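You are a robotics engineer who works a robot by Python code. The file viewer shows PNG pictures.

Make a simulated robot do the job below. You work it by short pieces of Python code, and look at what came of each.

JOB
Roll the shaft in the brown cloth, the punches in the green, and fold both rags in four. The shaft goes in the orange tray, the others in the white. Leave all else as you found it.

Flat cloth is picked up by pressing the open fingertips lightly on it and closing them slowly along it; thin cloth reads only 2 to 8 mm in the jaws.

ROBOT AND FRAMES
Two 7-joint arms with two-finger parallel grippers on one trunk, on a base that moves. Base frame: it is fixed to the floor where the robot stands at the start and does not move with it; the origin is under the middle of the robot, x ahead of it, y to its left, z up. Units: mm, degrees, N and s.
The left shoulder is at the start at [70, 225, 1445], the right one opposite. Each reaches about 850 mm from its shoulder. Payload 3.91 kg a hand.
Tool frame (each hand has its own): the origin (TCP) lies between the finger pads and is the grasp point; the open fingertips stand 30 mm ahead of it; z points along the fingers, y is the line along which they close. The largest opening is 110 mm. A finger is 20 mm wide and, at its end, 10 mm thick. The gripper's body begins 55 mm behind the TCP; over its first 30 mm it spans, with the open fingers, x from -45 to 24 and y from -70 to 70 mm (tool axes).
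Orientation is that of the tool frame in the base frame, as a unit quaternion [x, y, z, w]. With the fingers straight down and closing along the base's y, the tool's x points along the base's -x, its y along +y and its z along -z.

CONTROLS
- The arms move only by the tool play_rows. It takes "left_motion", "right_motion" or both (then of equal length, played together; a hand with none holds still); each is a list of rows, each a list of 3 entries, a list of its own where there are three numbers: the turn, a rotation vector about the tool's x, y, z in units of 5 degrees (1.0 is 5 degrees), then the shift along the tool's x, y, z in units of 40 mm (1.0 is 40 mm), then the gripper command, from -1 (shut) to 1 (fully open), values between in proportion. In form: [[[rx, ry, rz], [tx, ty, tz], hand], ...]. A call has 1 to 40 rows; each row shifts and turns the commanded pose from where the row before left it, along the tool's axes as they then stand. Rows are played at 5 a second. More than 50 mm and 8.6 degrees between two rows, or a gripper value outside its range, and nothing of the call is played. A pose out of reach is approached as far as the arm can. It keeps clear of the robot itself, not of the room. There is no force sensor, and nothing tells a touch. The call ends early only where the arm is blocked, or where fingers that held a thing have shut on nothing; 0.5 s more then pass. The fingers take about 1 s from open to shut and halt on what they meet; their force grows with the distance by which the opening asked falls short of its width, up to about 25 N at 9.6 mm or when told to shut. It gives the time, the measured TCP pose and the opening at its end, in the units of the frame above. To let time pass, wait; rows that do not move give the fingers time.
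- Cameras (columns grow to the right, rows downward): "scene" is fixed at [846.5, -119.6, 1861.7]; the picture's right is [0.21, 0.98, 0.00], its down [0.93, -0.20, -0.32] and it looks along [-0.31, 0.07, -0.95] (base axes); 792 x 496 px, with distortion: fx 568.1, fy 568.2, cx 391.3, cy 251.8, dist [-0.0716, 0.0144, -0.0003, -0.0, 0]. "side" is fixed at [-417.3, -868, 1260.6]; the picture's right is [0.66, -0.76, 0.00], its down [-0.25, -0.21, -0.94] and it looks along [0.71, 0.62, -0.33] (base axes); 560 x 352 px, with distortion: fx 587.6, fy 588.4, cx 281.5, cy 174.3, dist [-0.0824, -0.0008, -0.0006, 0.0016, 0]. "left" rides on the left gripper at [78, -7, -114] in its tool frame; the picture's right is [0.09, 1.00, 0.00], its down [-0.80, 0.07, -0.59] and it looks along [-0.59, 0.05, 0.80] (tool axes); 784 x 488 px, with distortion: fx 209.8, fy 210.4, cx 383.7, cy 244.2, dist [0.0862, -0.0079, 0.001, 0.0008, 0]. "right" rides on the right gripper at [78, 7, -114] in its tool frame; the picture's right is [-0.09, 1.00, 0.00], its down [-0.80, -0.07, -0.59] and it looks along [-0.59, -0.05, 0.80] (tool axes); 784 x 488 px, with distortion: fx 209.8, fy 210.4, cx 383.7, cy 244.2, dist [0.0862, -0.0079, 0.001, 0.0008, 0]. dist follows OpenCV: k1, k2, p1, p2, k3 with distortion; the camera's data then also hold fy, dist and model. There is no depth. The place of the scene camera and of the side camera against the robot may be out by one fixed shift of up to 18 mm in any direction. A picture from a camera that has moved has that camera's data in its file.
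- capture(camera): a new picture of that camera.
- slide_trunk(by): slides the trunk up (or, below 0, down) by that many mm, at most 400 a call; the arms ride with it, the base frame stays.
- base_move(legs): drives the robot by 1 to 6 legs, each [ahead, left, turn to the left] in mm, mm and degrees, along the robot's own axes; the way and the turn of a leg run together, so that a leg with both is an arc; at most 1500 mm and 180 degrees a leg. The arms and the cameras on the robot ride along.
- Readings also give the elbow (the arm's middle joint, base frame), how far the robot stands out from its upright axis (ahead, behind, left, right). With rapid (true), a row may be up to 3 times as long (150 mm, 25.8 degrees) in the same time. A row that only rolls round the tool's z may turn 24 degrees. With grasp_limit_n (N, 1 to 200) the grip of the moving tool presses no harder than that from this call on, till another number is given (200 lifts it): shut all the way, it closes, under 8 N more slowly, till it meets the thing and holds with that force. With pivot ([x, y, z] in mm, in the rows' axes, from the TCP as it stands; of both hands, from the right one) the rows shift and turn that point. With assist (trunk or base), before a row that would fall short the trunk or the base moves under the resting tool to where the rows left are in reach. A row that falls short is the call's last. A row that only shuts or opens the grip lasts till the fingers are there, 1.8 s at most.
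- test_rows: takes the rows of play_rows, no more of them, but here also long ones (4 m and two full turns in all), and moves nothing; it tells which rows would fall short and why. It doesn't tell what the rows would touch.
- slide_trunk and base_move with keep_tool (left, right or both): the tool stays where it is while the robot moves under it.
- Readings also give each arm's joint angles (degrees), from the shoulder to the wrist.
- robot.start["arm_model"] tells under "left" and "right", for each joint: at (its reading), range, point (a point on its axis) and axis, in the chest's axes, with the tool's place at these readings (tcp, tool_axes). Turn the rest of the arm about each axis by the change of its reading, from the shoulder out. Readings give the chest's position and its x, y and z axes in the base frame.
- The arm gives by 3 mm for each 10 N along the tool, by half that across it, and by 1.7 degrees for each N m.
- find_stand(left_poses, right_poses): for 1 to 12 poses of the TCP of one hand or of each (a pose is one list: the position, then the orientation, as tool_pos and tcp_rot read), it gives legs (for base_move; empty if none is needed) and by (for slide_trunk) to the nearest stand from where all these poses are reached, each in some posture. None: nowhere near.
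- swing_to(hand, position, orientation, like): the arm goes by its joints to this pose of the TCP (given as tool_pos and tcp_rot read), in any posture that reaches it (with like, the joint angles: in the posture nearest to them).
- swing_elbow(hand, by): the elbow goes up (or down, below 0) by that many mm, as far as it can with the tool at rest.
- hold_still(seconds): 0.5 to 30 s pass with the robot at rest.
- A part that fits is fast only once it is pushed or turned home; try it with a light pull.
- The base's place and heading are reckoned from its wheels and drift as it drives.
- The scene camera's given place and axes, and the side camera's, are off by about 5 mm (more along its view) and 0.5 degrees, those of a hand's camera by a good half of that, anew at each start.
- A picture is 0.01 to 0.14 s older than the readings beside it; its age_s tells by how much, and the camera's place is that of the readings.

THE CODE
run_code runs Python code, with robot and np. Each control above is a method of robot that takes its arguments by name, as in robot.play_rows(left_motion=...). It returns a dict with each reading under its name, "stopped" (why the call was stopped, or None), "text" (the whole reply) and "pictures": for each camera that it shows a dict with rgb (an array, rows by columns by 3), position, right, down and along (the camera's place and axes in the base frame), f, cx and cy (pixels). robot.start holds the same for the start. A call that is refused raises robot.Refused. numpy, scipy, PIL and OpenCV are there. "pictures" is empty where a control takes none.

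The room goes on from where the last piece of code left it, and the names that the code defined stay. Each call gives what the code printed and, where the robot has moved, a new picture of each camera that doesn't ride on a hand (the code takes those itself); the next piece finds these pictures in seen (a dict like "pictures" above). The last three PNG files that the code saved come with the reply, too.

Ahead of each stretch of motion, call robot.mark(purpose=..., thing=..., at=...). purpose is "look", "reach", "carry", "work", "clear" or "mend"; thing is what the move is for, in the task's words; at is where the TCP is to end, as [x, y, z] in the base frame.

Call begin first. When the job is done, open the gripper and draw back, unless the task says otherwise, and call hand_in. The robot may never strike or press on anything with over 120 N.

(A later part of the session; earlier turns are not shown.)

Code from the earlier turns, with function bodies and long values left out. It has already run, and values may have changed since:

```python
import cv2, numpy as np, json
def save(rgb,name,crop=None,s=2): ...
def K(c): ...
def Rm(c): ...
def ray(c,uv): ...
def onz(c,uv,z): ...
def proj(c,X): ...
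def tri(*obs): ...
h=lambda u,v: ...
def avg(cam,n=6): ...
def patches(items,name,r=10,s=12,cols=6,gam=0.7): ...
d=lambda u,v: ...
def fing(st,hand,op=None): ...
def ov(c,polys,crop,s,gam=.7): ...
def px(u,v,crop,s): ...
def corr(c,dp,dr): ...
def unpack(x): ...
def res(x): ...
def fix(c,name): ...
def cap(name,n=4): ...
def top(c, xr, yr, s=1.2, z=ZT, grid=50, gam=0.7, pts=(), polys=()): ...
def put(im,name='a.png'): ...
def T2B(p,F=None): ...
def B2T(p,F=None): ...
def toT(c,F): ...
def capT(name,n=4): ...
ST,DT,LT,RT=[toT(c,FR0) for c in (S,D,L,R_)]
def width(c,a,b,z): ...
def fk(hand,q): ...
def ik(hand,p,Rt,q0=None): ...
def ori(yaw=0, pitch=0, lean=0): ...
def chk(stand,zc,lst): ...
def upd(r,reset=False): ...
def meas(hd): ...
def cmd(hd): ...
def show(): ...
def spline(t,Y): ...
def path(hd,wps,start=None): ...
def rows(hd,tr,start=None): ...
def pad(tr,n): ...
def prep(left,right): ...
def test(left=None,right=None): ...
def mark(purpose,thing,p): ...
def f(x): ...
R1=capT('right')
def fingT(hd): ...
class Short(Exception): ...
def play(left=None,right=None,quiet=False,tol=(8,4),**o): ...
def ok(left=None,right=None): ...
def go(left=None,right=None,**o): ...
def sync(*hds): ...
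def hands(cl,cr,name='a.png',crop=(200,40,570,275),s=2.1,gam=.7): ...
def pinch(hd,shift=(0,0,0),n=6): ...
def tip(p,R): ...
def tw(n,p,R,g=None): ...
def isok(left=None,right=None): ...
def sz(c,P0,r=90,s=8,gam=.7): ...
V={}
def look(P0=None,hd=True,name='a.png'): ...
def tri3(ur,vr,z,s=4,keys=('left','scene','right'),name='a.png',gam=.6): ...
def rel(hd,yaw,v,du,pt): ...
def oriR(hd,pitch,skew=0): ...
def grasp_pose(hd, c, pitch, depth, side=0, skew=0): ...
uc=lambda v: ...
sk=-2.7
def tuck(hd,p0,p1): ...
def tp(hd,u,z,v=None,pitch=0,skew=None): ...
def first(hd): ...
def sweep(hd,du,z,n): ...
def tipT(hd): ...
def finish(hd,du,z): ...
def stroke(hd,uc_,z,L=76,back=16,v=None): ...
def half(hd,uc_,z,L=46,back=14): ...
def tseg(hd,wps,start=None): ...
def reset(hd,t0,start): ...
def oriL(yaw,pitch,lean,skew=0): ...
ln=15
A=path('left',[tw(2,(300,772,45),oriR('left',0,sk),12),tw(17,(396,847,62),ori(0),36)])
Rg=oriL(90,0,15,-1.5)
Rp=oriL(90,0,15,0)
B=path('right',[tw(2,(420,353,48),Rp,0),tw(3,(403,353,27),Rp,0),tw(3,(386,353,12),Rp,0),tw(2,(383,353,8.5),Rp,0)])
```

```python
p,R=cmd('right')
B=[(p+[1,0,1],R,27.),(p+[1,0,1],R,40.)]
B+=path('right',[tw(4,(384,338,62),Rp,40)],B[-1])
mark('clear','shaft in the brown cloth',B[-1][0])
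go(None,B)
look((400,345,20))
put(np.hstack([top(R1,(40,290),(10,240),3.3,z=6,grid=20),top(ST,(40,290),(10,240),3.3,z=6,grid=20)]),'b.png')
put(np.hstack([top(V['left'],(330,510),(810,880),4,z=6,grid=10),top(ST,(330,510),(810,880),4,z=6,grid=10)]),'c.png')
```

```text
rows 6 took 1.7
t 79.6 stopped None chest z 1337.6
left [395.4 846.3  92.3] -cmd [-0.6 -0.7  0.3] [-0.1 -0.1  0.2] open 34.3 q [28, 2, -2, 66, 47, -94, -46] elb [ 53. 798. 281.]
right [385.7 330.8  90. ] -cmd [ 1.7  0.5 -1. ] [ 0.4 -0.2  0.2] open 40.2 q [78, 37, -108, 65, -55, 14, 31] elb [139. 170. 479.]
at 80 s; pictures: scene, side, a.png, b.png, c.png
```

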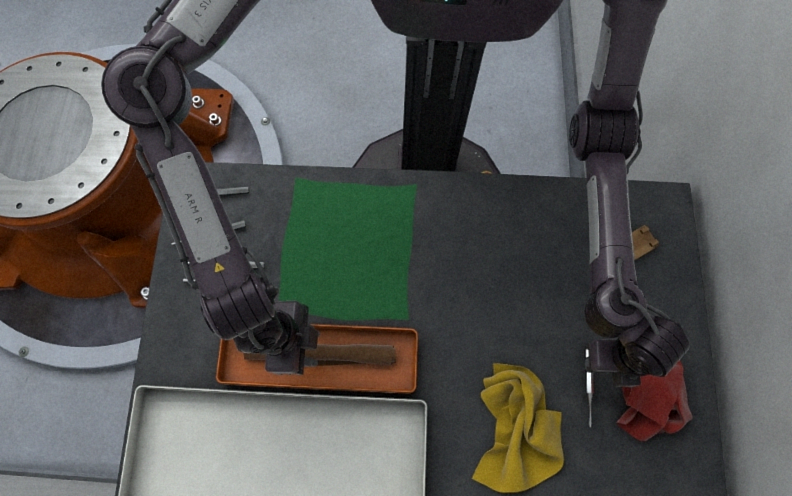

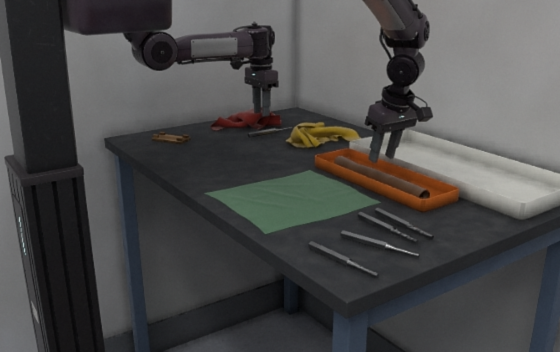

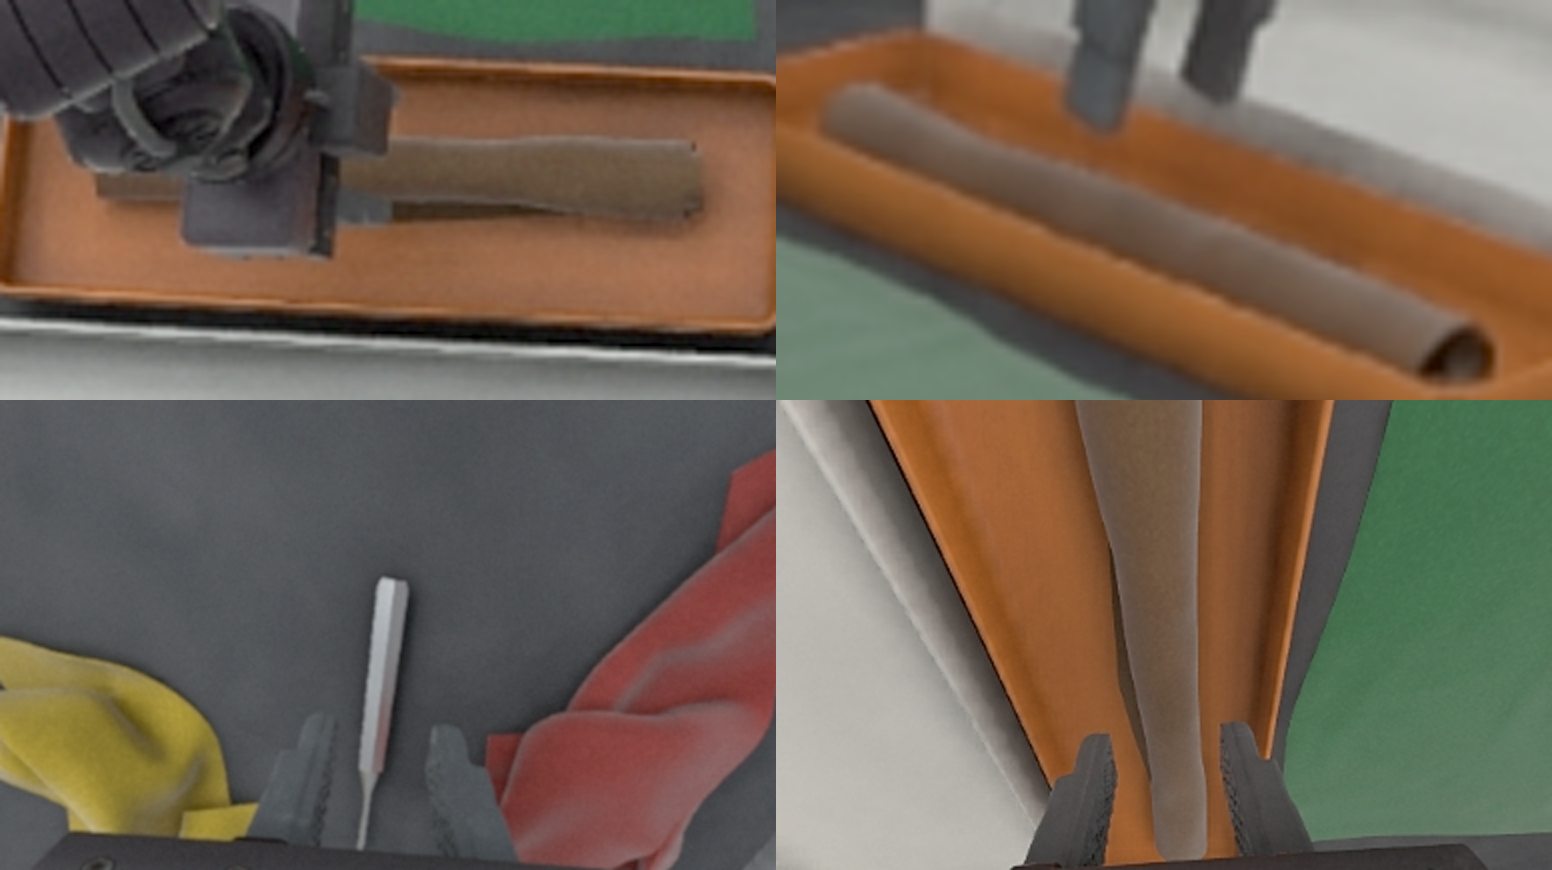

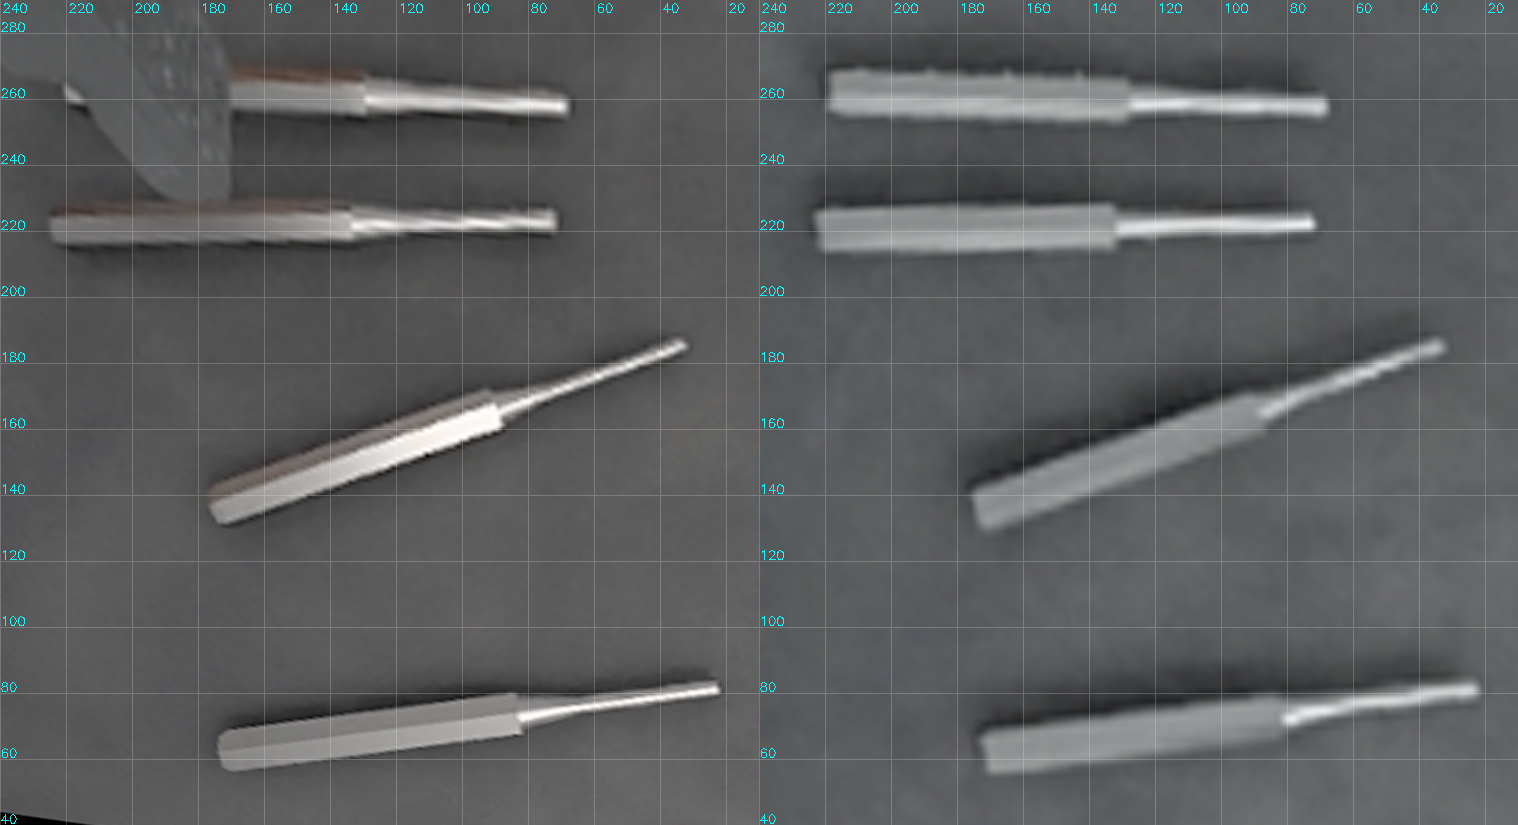

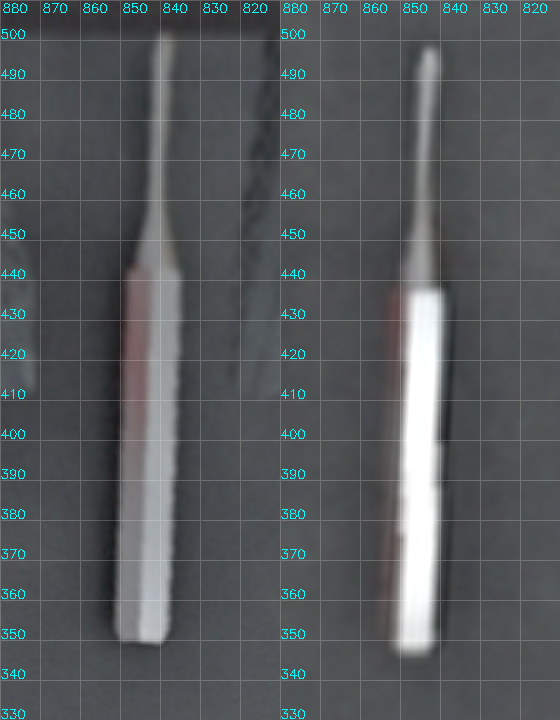

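```python
sync()
PU={1:((62.5,173.5),(81,22.5)),2:((136.5,175.5),(185,33)),3:((220.5,223.5),(222.5,72)),4:((261.5,219),(257.5,68))}
def pgrip(k):
    a,b=np.array(PU[k],float);d=(b-a)/np.linalg.norm(b-a)
    return a+51*d,np.degrees(np.arctan2(-d[1],-d[0]))
R5=oriL(0,15,0,-2)
g2,y2=pgrip(2);R2=ori(y2)
B=path('right',[tw(11,(g2[0]+6,g2[1]+4,42),R2,32),tw(4,(g2[0],g2[1],3),R2,30)])
A=path('left',[tw(9,(395,843.3,34),R5,30),tw(6,(402,843,4),R5,30)])
A+=[(A[-1][0],R5,0.)];B+=[(B[-1][0],R2,0.)]
RL=oriL(-90,0,-15)
A2=path('left',[tw(3,(396,838,45),R5,0),tw(17,(172,412,40),RL,0),tw(4,(170.5,403,5.5),RL,0)],A[-1])
B2=path('right',[tw(3,(g2[0],g2[1],40),R2,0),tw(8,(143,215,40),ori(90),0)],B[-1])
test(A+A2,B+B2)
```

```text
left_motion 40 max step 39.8 mm 7.8 deg
right_motion 40 max step 37.0 mm 3.5 deg
every row is in reach
at 80 s; pictures: scene, side
```

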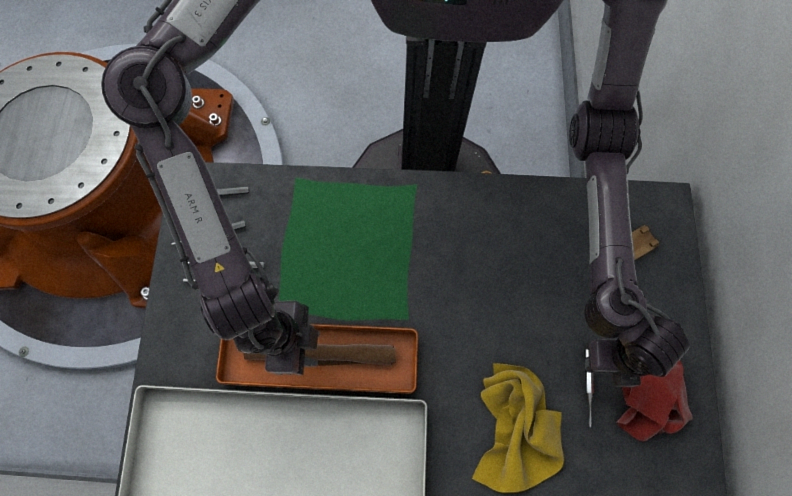

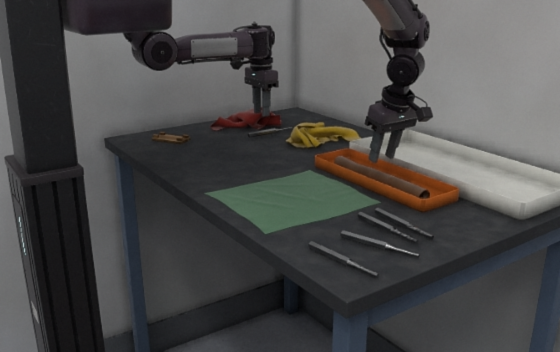

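```python
mark('reach','punches',A[-1][0])
go(A,B)
look(None)
```

```text
rows 16 took 4.8
t 84.4 stopped None chest z 1337.9
left [394.  844.1  33.5] -cmd [-0.2  0.9  0.5] [ 0.1 -0.2 -0.4] open 13.1 q [19, -10, 17, 72, 30, -70, -48] elb [  9. 738. 264.]
right [152.8 127.5  32.7] -cmd [-0.1  0.3 -0.3] [0.1 0.1 0.1] open 13.1 q [74, 78, -121, 98, -44, -9, -2] elb [-30.  47. 505.]
at 84 s; pictures: scene, side, a.png
```

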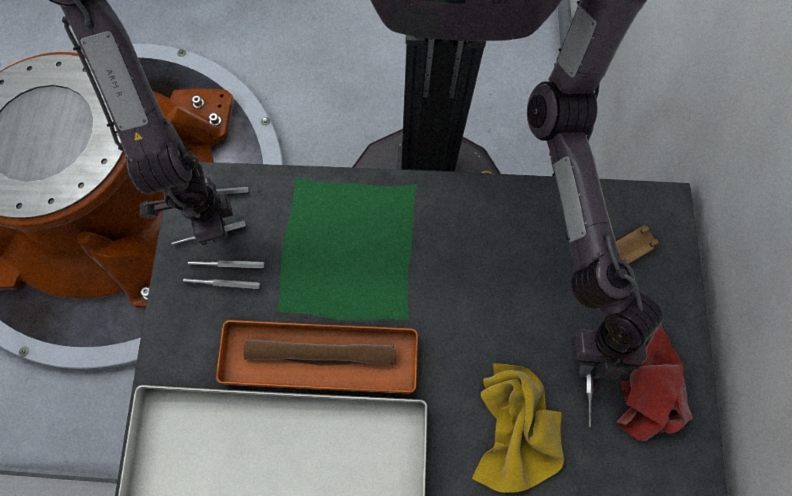

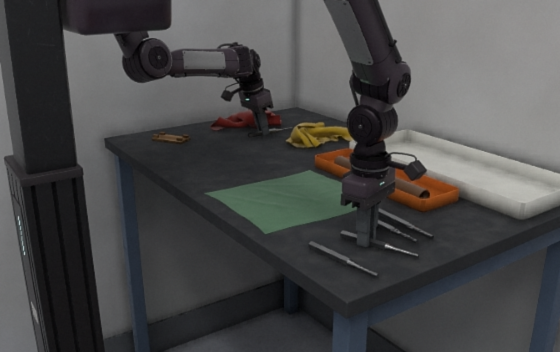

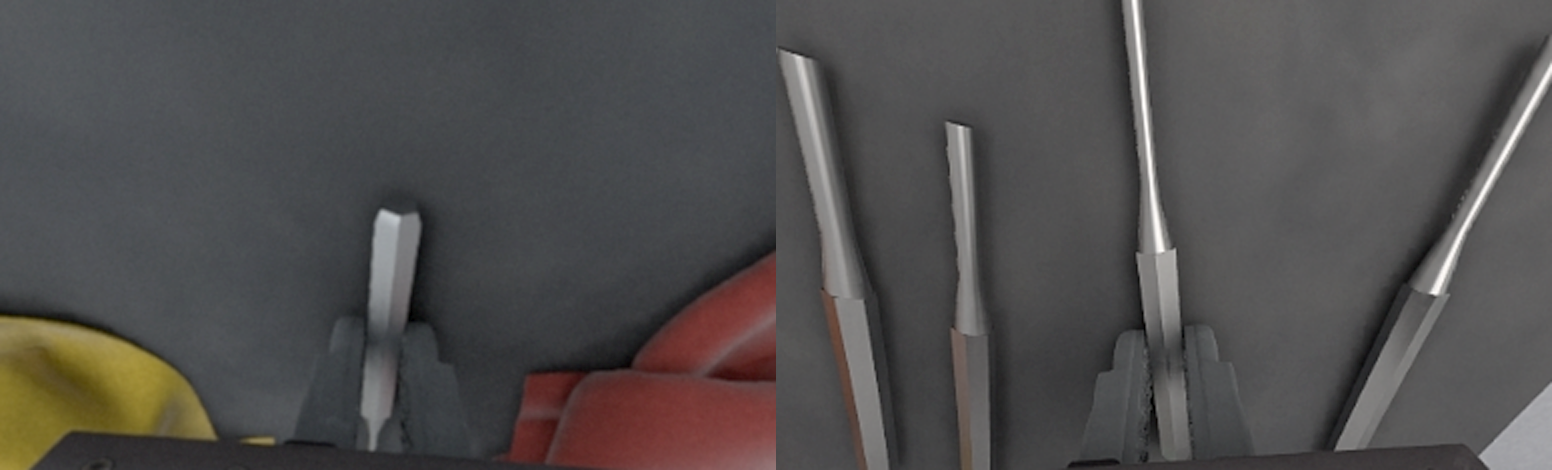

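```python
A2=path('left',[tw(3,(392,838,70),R5,0),tw(7,(300,680,72),oriL(-33,9,-6),0),tw(11,(172,412,36),RL,0),tw(4,(170.5,403,5.2),RL,0)])
B2=path('right',[tw(4,(g2[0],g2[1]+3,40),R2,0),tw(12,(143,205,40),ori(90),0)])
mark('carry','punches',A2[-1][0])
go(A2,B2)
p,R=cmd('left');go([(p,R,17.),(p,R,24.)])
look((170,386,10));tri3((120,220),(280,490),7,4,name='b.png',keys=('left','scene','right'))
```

```text
rows 25 took 8.0
t 92.4 stopped None chest z 1338.0
left [169.5 412.5  33.9] -cmd [-1.   1.8 -0.3] [ 0.  -0.  -0.1] open 13.1 q [47, 0, -87, 73, -60, -34, 56] elb [115. 768. 334.]
right [142.9 205.8  69.8] -cmd [-0.1  0.8 -0.2] [-0.3  0.1  0.1] open 13.1 q [75, 77, -117, 112, -52, -18, 30] elb [-25.  48. 507.]
rows 2 took 0.9
t 93.3 stopped None chest z 1337.9
left [169.3 413.   33.4] -cmd [-1.2  2.2 -0.8] [-0.   0.1 -0.1] open 23.9 q [47, 1, -87, 73, -60, -34, 56] elb [115. 769. 333.]
right [142.9 205.6  69.6] -cmd [-0.1  0.6 -0.4] [-0.3  0.2  0.1] open 13.1 q [75, 77, -117, 112, -52, -18, 30] elb [-25.  48. 507.]
at 93 s; pictures: scene, side, a.png, b.png
```

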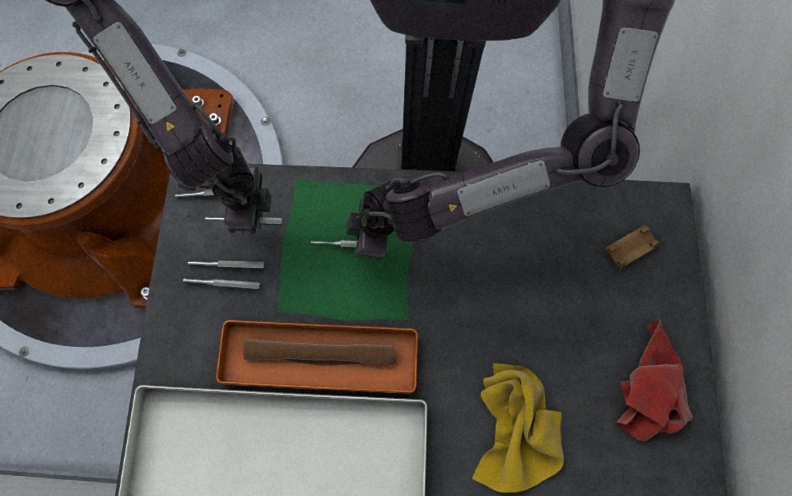

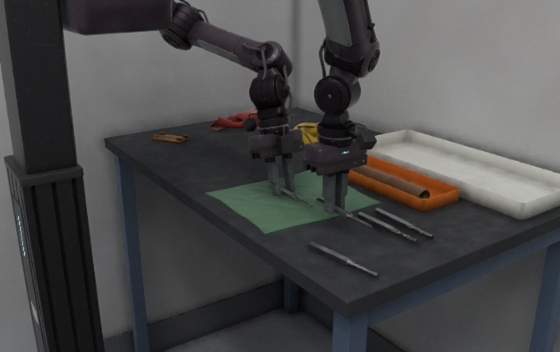

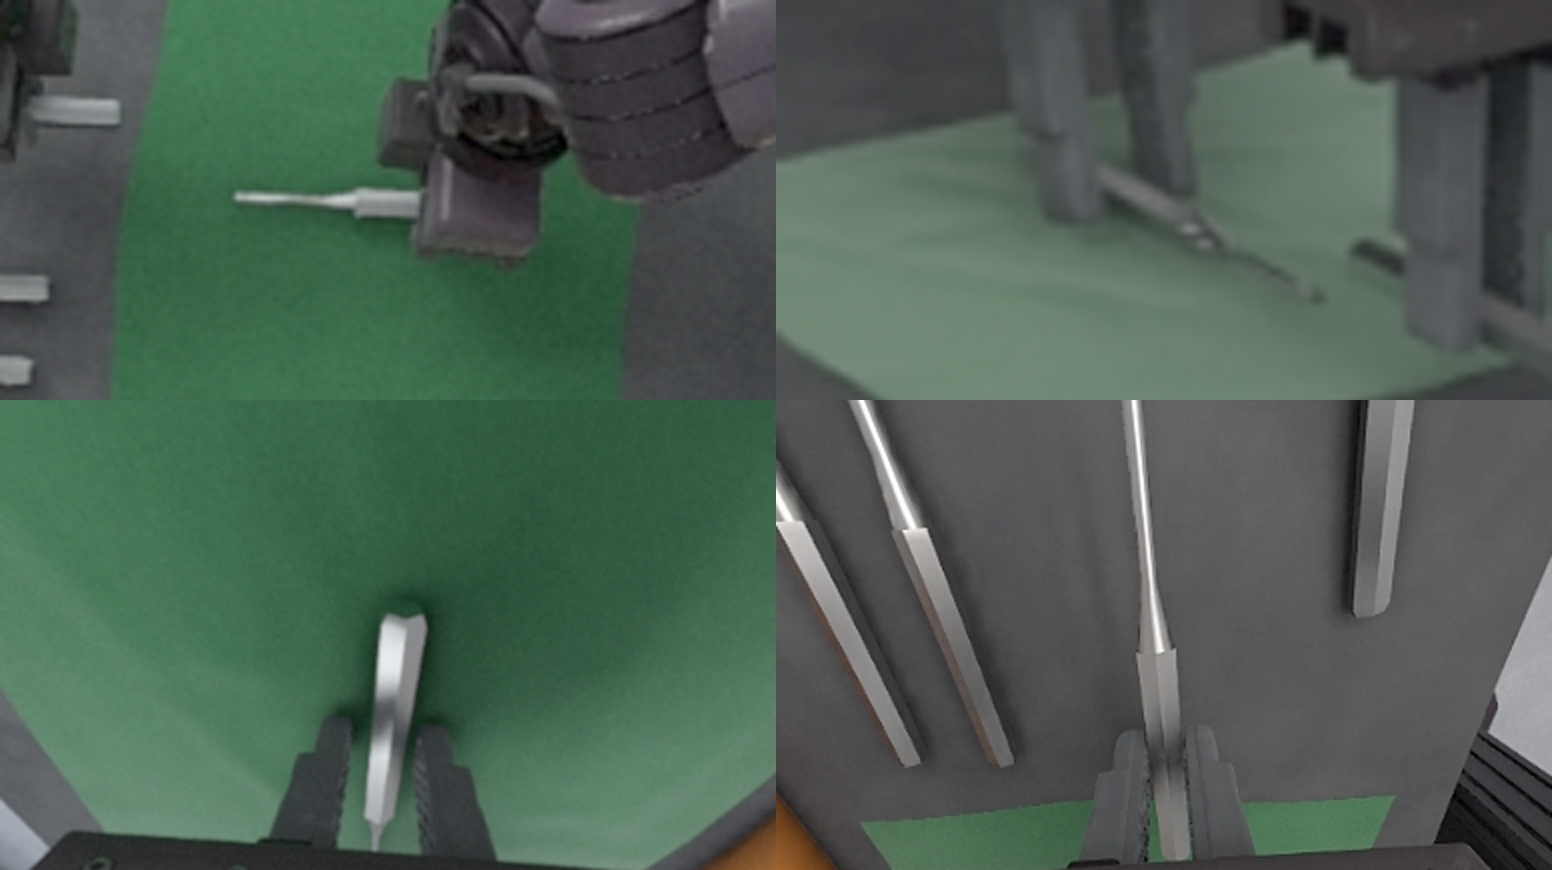

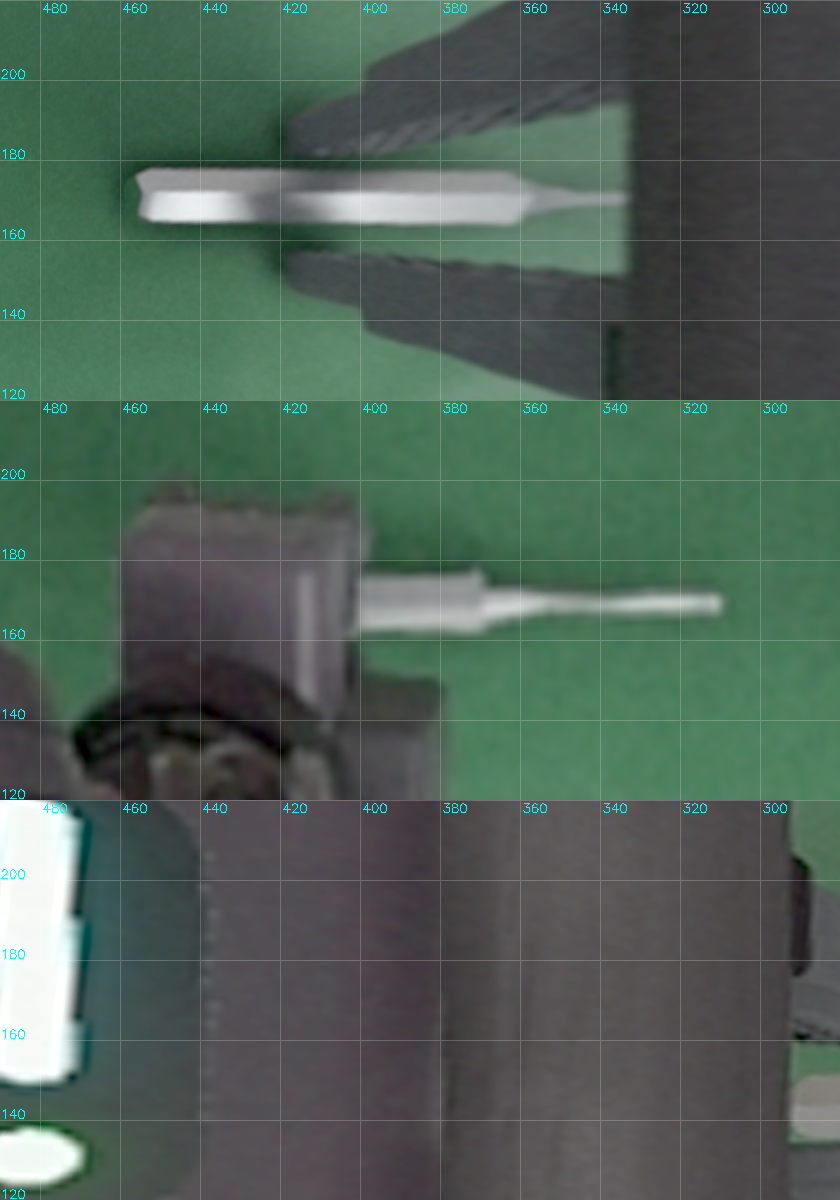

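```python
A=path('left',[tw(3,(168,414,36),RL,24),tw(8,(70,610,50),oriL(-90,0,-5),22)])
B=pad(path('right',[tw(1,(143,205,40),ori(90),0)]),3)
B+=path('right',[tw(9,(143,402,30),ori(90),0),tw(4,(143,408,4),ori(90),0)],B[-1])
B+=[(B[-1][0],ori(90),16.5)]
mark('carry','punches',B[-1][0])
go(A,B)
look((170,386,10));tri3((120,200),(280,490),7,4,name='b.png',keys=('scene','right'))
```

```text
rows 17 took 4.6
t 97.9 stopped None chest z 1336.8
left [ 69.2 615.8  79.6] -cmd [-0.8  3.1 -0.3] [-0.1  0.  -0.1] open 24.2 q [54, 32, -99, 119, -73, -40, 81] elb [110. 926. 379.]
right [143.2 408.   33.1] -cmd [ 0.2  0.  -0.9] [-0.3  0.2  0.1] open 16.1 q [69, 40, -116, 108, -56, -27, 64] elb [117. 158. 441.]
at 98 s; pictures: scene, side, a.png, b.png
```

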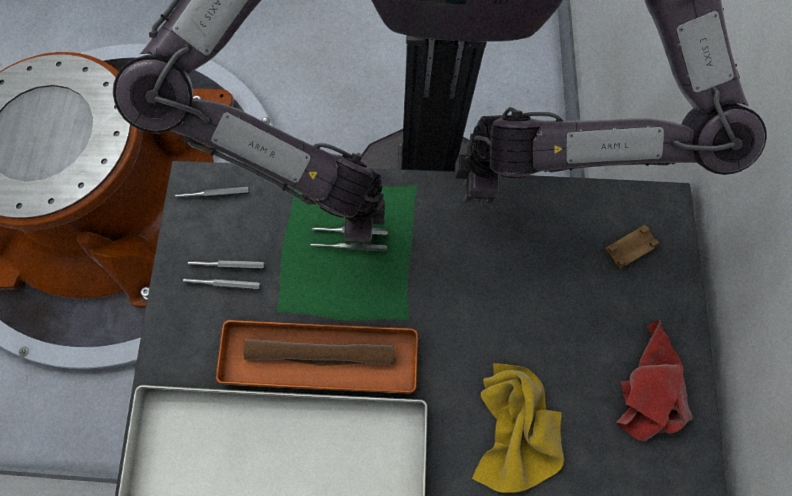

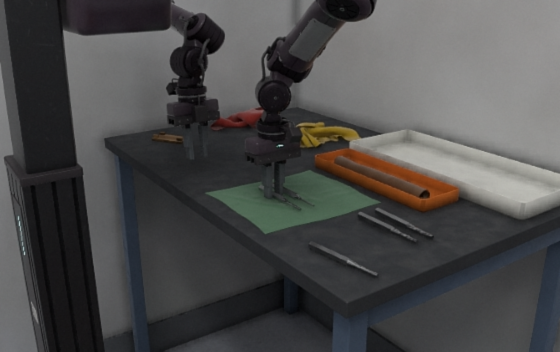

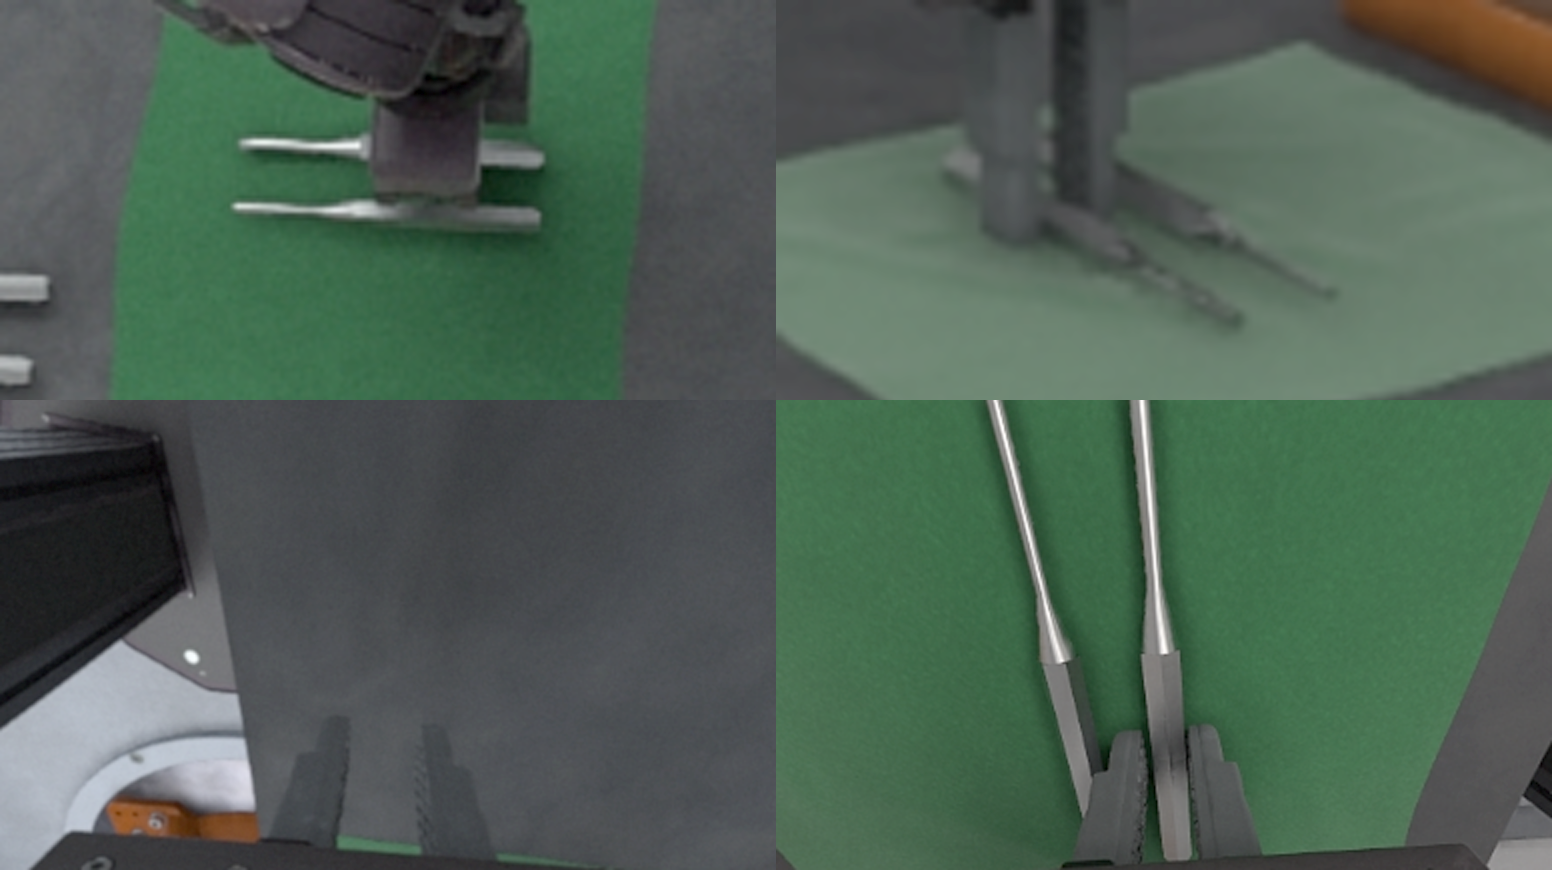

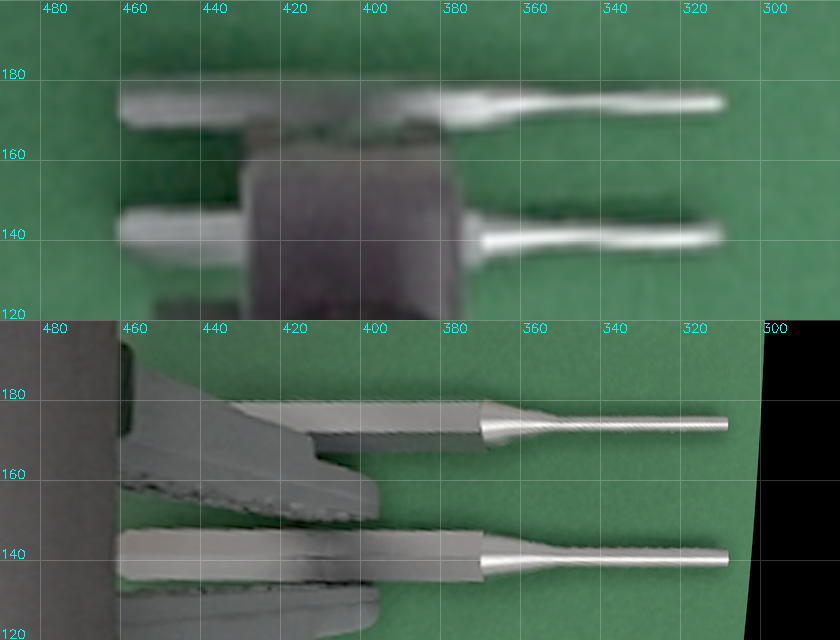

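```python
g1,y1=pgrip(1);R1_=ori(y1)
B=path('right',[tw(3,(148.5,408,4.5),ori(90),16.5),tw(3,(148,406,30),ori(90),16.5),tw(10,(g1[0]+2,g1[1]+6,30),R1_,30),tw(4,(g1[0],g1[1],3),R1_,30)])
B+=[(B[-1][0],R1_,0.)]
mark('reach','punches',B[-1][0])
go(None,B)
V['scene']=capT('scene');V['right']=capT('right')
tri3((120,200),(280,490),7,4,name='b.png',keys=('scene',))
```

```text
rows 21 took 6.0
t 103.9 stopped None chest z 1337.8
left [ 69.3 615.1  79.7] -cmd [-0.7  2.4 -0.2] [-0.1  0.  -0.1] open 24.2 q [54, 32, -99, 118, -73, -40, 81] elb [109. 927. 379.]
right [ 68.1 123.2  32.9] -cmd [-0.6  0.4 -0.1] [-0.   0.2  0.2] open 13.1 q [70, 90, -125, 108, -37, -15, 4] elb [-92.  36. 521.]
at 104 s; pictures: scene, side, b.png
```

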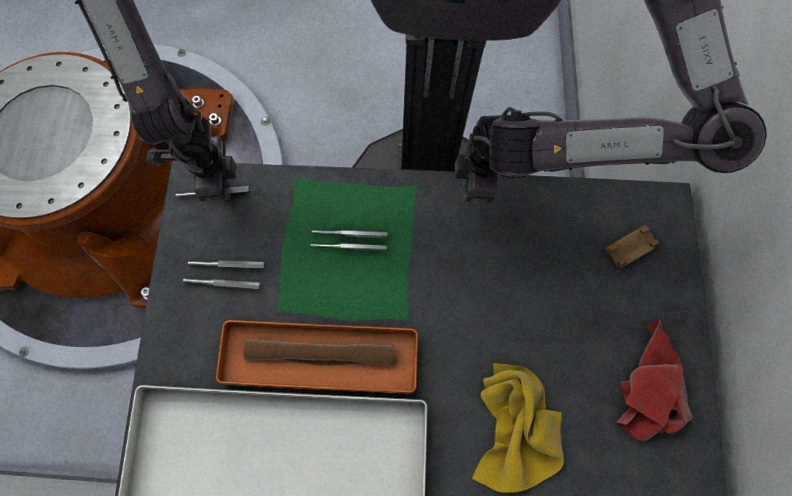

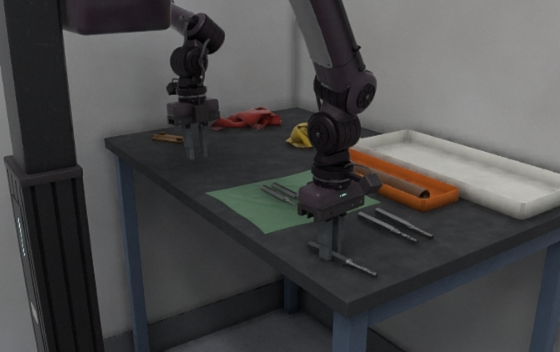

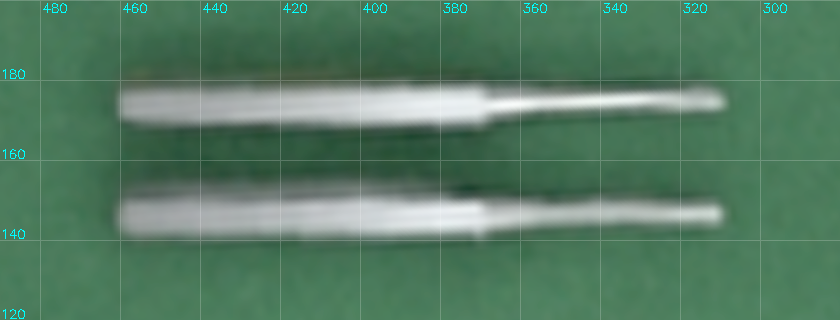

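```python
B=path('right',[tw(3,(g1[0]+2,g1[1]+4,34),R1_,0),tw(11,(160.5,402,34),ori(90),0),tw(3,(161.5,408,16.5),ori(90),0)])
mark('carry','punches',B[-1][0])
go(None,B)
V['scene']=capT('scene');V['right']=capT('right')
put(np.vstack([top(V['right'],(130,195),(290,480),6,z=z,grid=10,gam=.6) for z in(8,19.5)]),'b.png')
```

```text
rows 17 took 3.9
t 107.8 stopped None chest z 1337.0
left [ 69.1 615.6  79.6] -cmd [-0.9  3.  -0.3] [-0.1  0.  -0.1] open 24.2 q [54, 32, -99, 119, -73, -40, 81] elb [110. 926. 379.]
right [161.3 408.5  46.2] -cmd [-0.2  0.5 -0.3] [-0.   0.2  0.1] open 13.1 q [68, 41, -111, 108, -60, -26, 63] elb [114. 154. 441.]
at 108 s; pictures: scene, side, b.png
```

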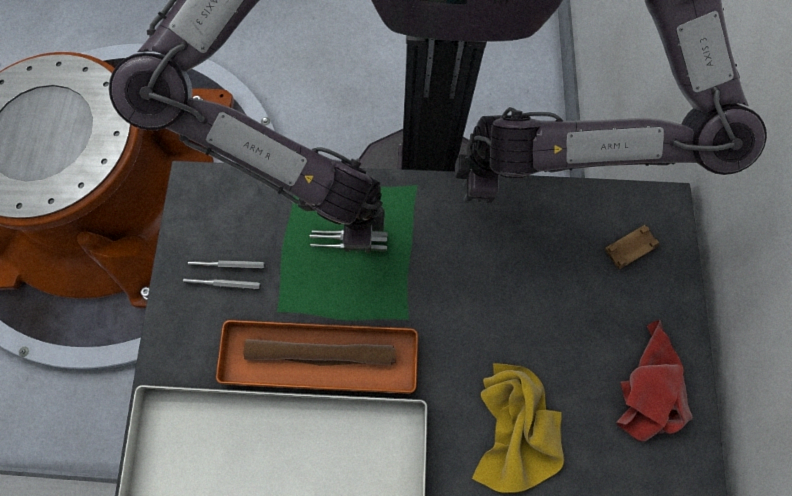

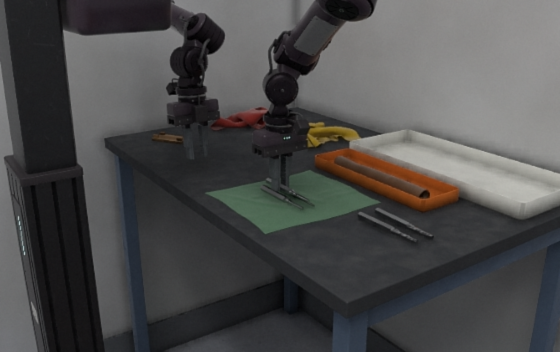

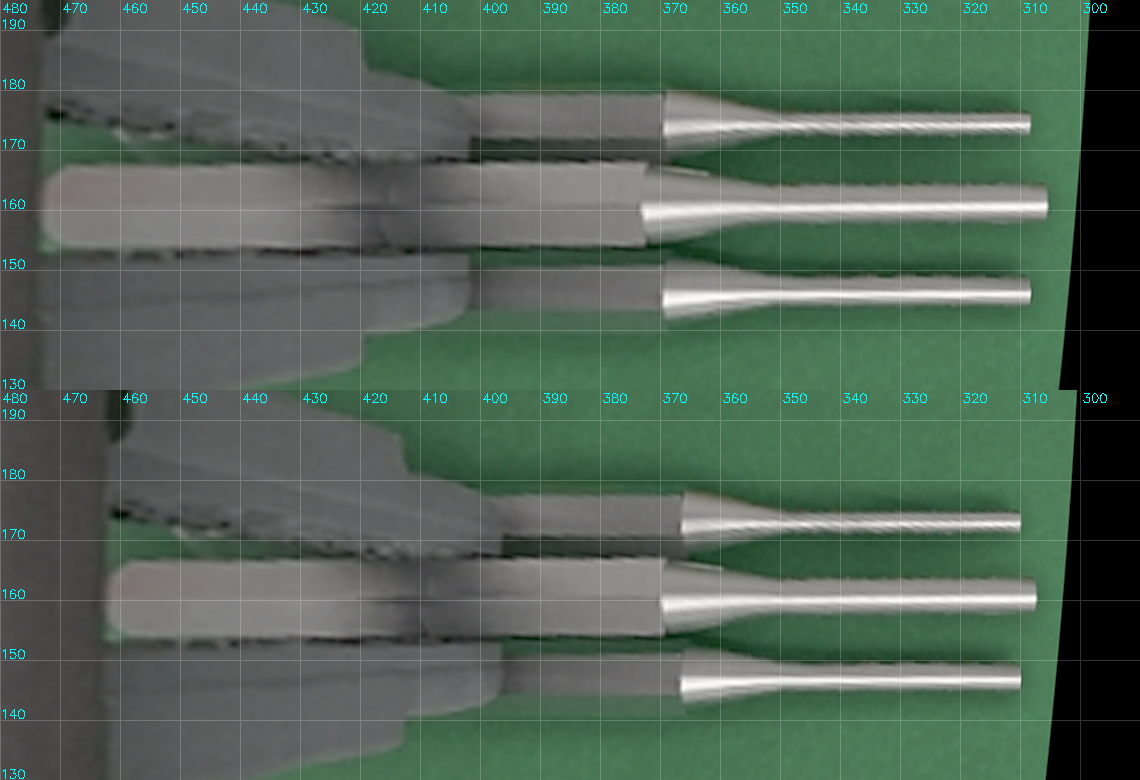

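```python
B=path('right',[tw(1,(161.5,408,15),ori(90),0)]);B+=[(B[-1][0],ori(90),17.)]
mark('carry','punches',B[-1][0])
go(None,B,quiet=True)
B=path('right',[tw(3,(163,404,40),ori(90),24),tw(9,(240,176,34),ori(90),68),tw(4,(241,170,3.8),ori(90),68)])
B+=[(B[-1][0],ori(90),0.)]
mark('reach','punches',B[-1][0])
go(None,B)
V['scene']=capT('scene');V['right']=capT('right')
put(np.vstack([top(V['scene'],(130,195),(290,480),5,z=8,grid=10,gam=.6),top(V['right'],(205,270),(50,240),5,z=7,grid=10,gam=.6)]),'b.png')
```

```text
rows 17 took 8.9
t 117.4 stopped None chest z 1338.1
left [ 69.1 615.1  79.7] -cmd [-0.9  2.5 -0.2] [-0.1  0.  -0.1] open 24.2 q [54, 32, -99, 118, -73, -40, 81] elb [109. 926. 379.]
right [241.1 170.5  33.4] -cmd [ 0.1  0.5 -0.4] [0.1 0.1 0.1] open 26.9 q [72, 62, -114, 86, -50, -6, 24] elb [ 40.  78. 483.]
at 119 s; pictures: scene, side, b.png
```

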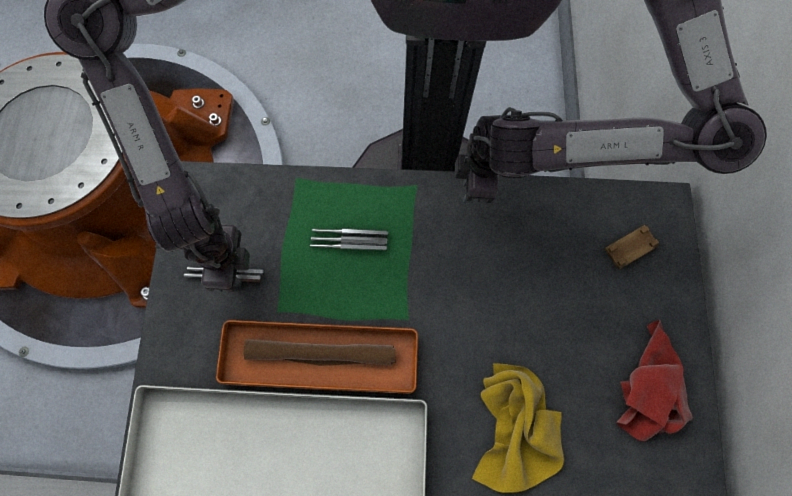

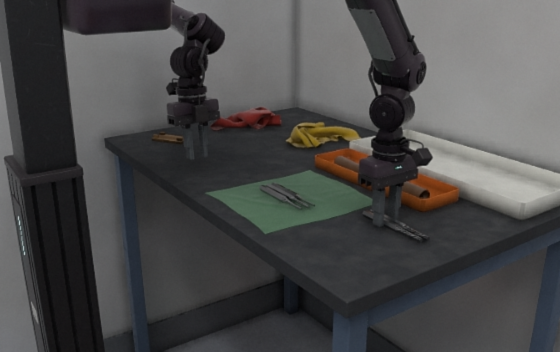

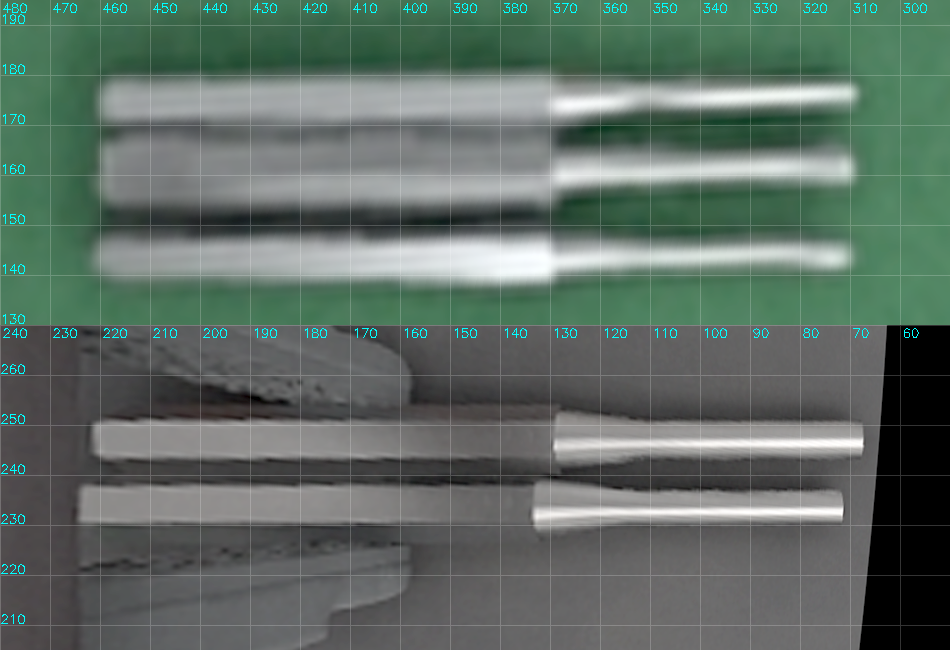

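```python
B=path('right',[tw(4,(238,174,34),ori(90),0),tw(11,(162,403,33),ori(90),0),tw(4,(161,408,16.2),ori(90),0)])
mark('carry','punches',B[-1][0])
go(None,B)
V['right']=capT('right');a=top(V['right'],(125,200),(290,480),5,z=14,grid=10,gam=.6)
p,R=cmd('right');go(None,[(p,R,30.)])
V['right']=capT('right')
put(np.vstack([a,top(V['right'],(125,200),(290,480),5,z=14,grid=10,gam=.6)]),'b.png')
```

```text
rows 19 took 6.4
t 123.8 stopped None chest z 1338.3
left [ 69.1 615.8  79.6] -cmd [-0.9  3.2 -0.3] [-0.1  0.  -0.1] open 24.2 q [54, 32, -99, 118, -73, -40, 81] elb [109. 926. 379.]
right [160.7 408.3  45.8] -cmd [-0.3  0.3 -0.4] [0.  0.  0.1] open 26.9 q [67, 41, -110, 107, -60, -27, 62] elb [112. 152. 439.]
rows 1 took 1.4
t 125.2 stopped None chest z 1338.2
left [ 69.2 615.7  79.6] -cmd [-0.8  3.  -0.3] [-0.1  0.  -0.1] open 24.2 q [54, 32, -99, 118, -73, -40, 81] elb [109. 926. 379.]
right [160.7 407.5  45. ] -cmd [-0.3 -0.5 -1.2] [0.1 0.1 0.1] open 30.1 q [67, 41, -110, 107, -60, -27, 62] elb [112. 152. 439.]
at 125 s; pictures: scene, side, b.png
```

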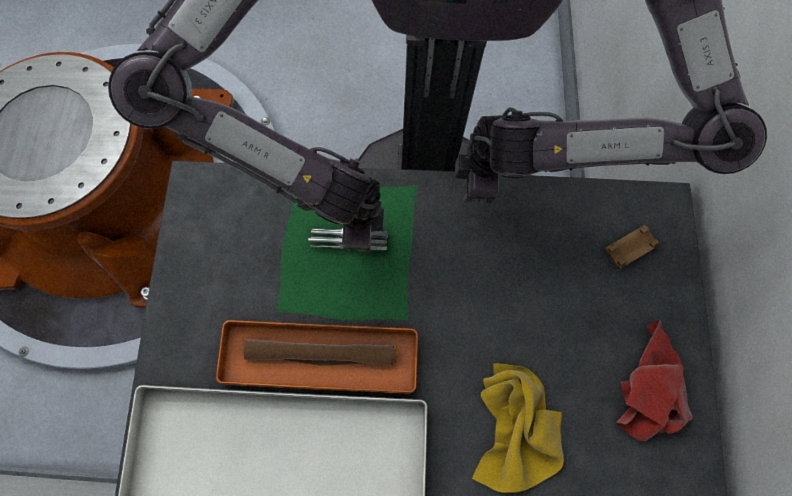

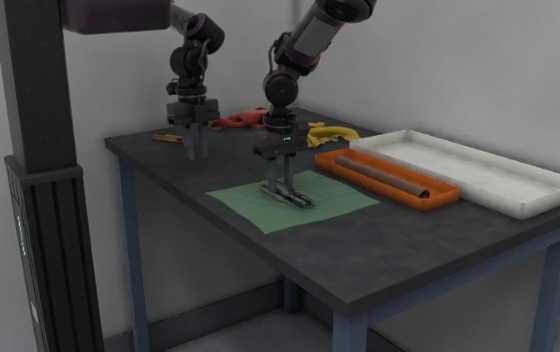

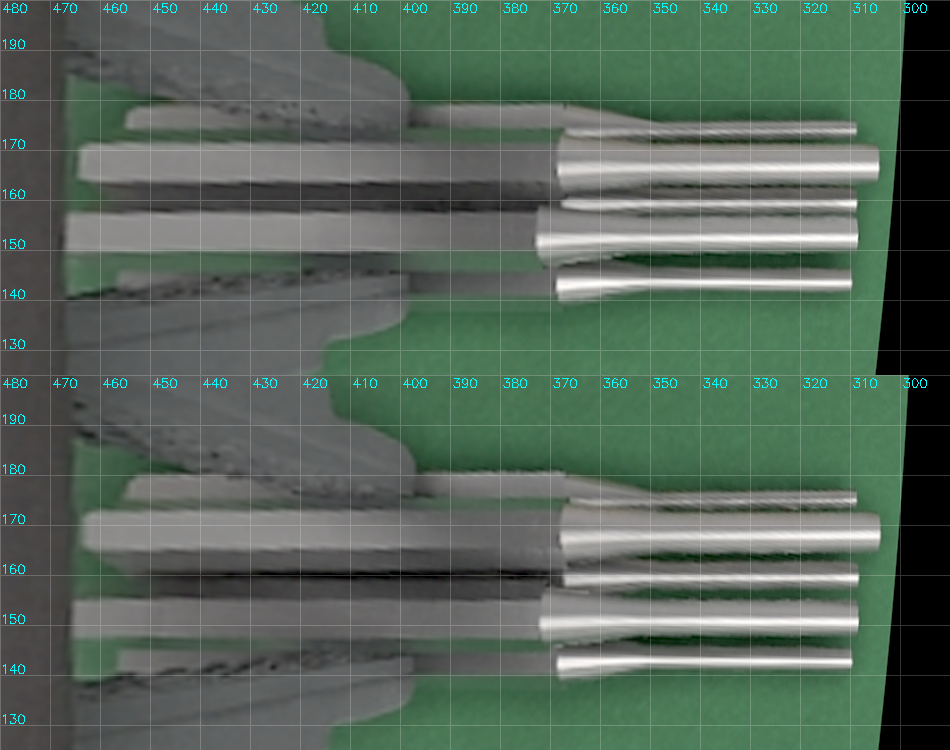

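```python
p,R=cmd('right')
B=[(p,R,36.)];B+=path('right',[tw(3,(161,407,44),ori(90),34),tw(8,(53,294,32),ori(90),24),tw(2,(51.5,291,12),ori(90),24)],B[-1])
sync('left')
A=pad(path('left',[(1,None,None,24)]),4);A+=path('left',[tw(8,(58,488,32),ori(-90),24),tw(2,(57,484,12),ori(-90),24)],A[-1])
mark('reach','green cloth',B[-1][0])
go(A,B)
look((130,386,10));tri3((15,215),(240,530),2,2.6,name='b.png',keys=('scene',))
```

```text
rows 14 took 3.6
t 128.8 stopped None chest z 1337.5
left [ 57.3 483.6  41.5] -cmd [ 0.3 -0.4 -0.5] [ 0.2  0.  -0.1] open 24.2 q [64, -6, -116, 93, -68, -27, 99] elb [159. 737. 401.]
right [ 51.2 290.6  40.9] -cmd [-0.3 -0.4 -1.1] [-0.2  0.1 -0.1] open 25.1 q [63, 71, -121, 123, -43, -35, 39] elb [ -8.  58. 477.]
at 129 s; pictures: scene, side, a.png, b.png
```

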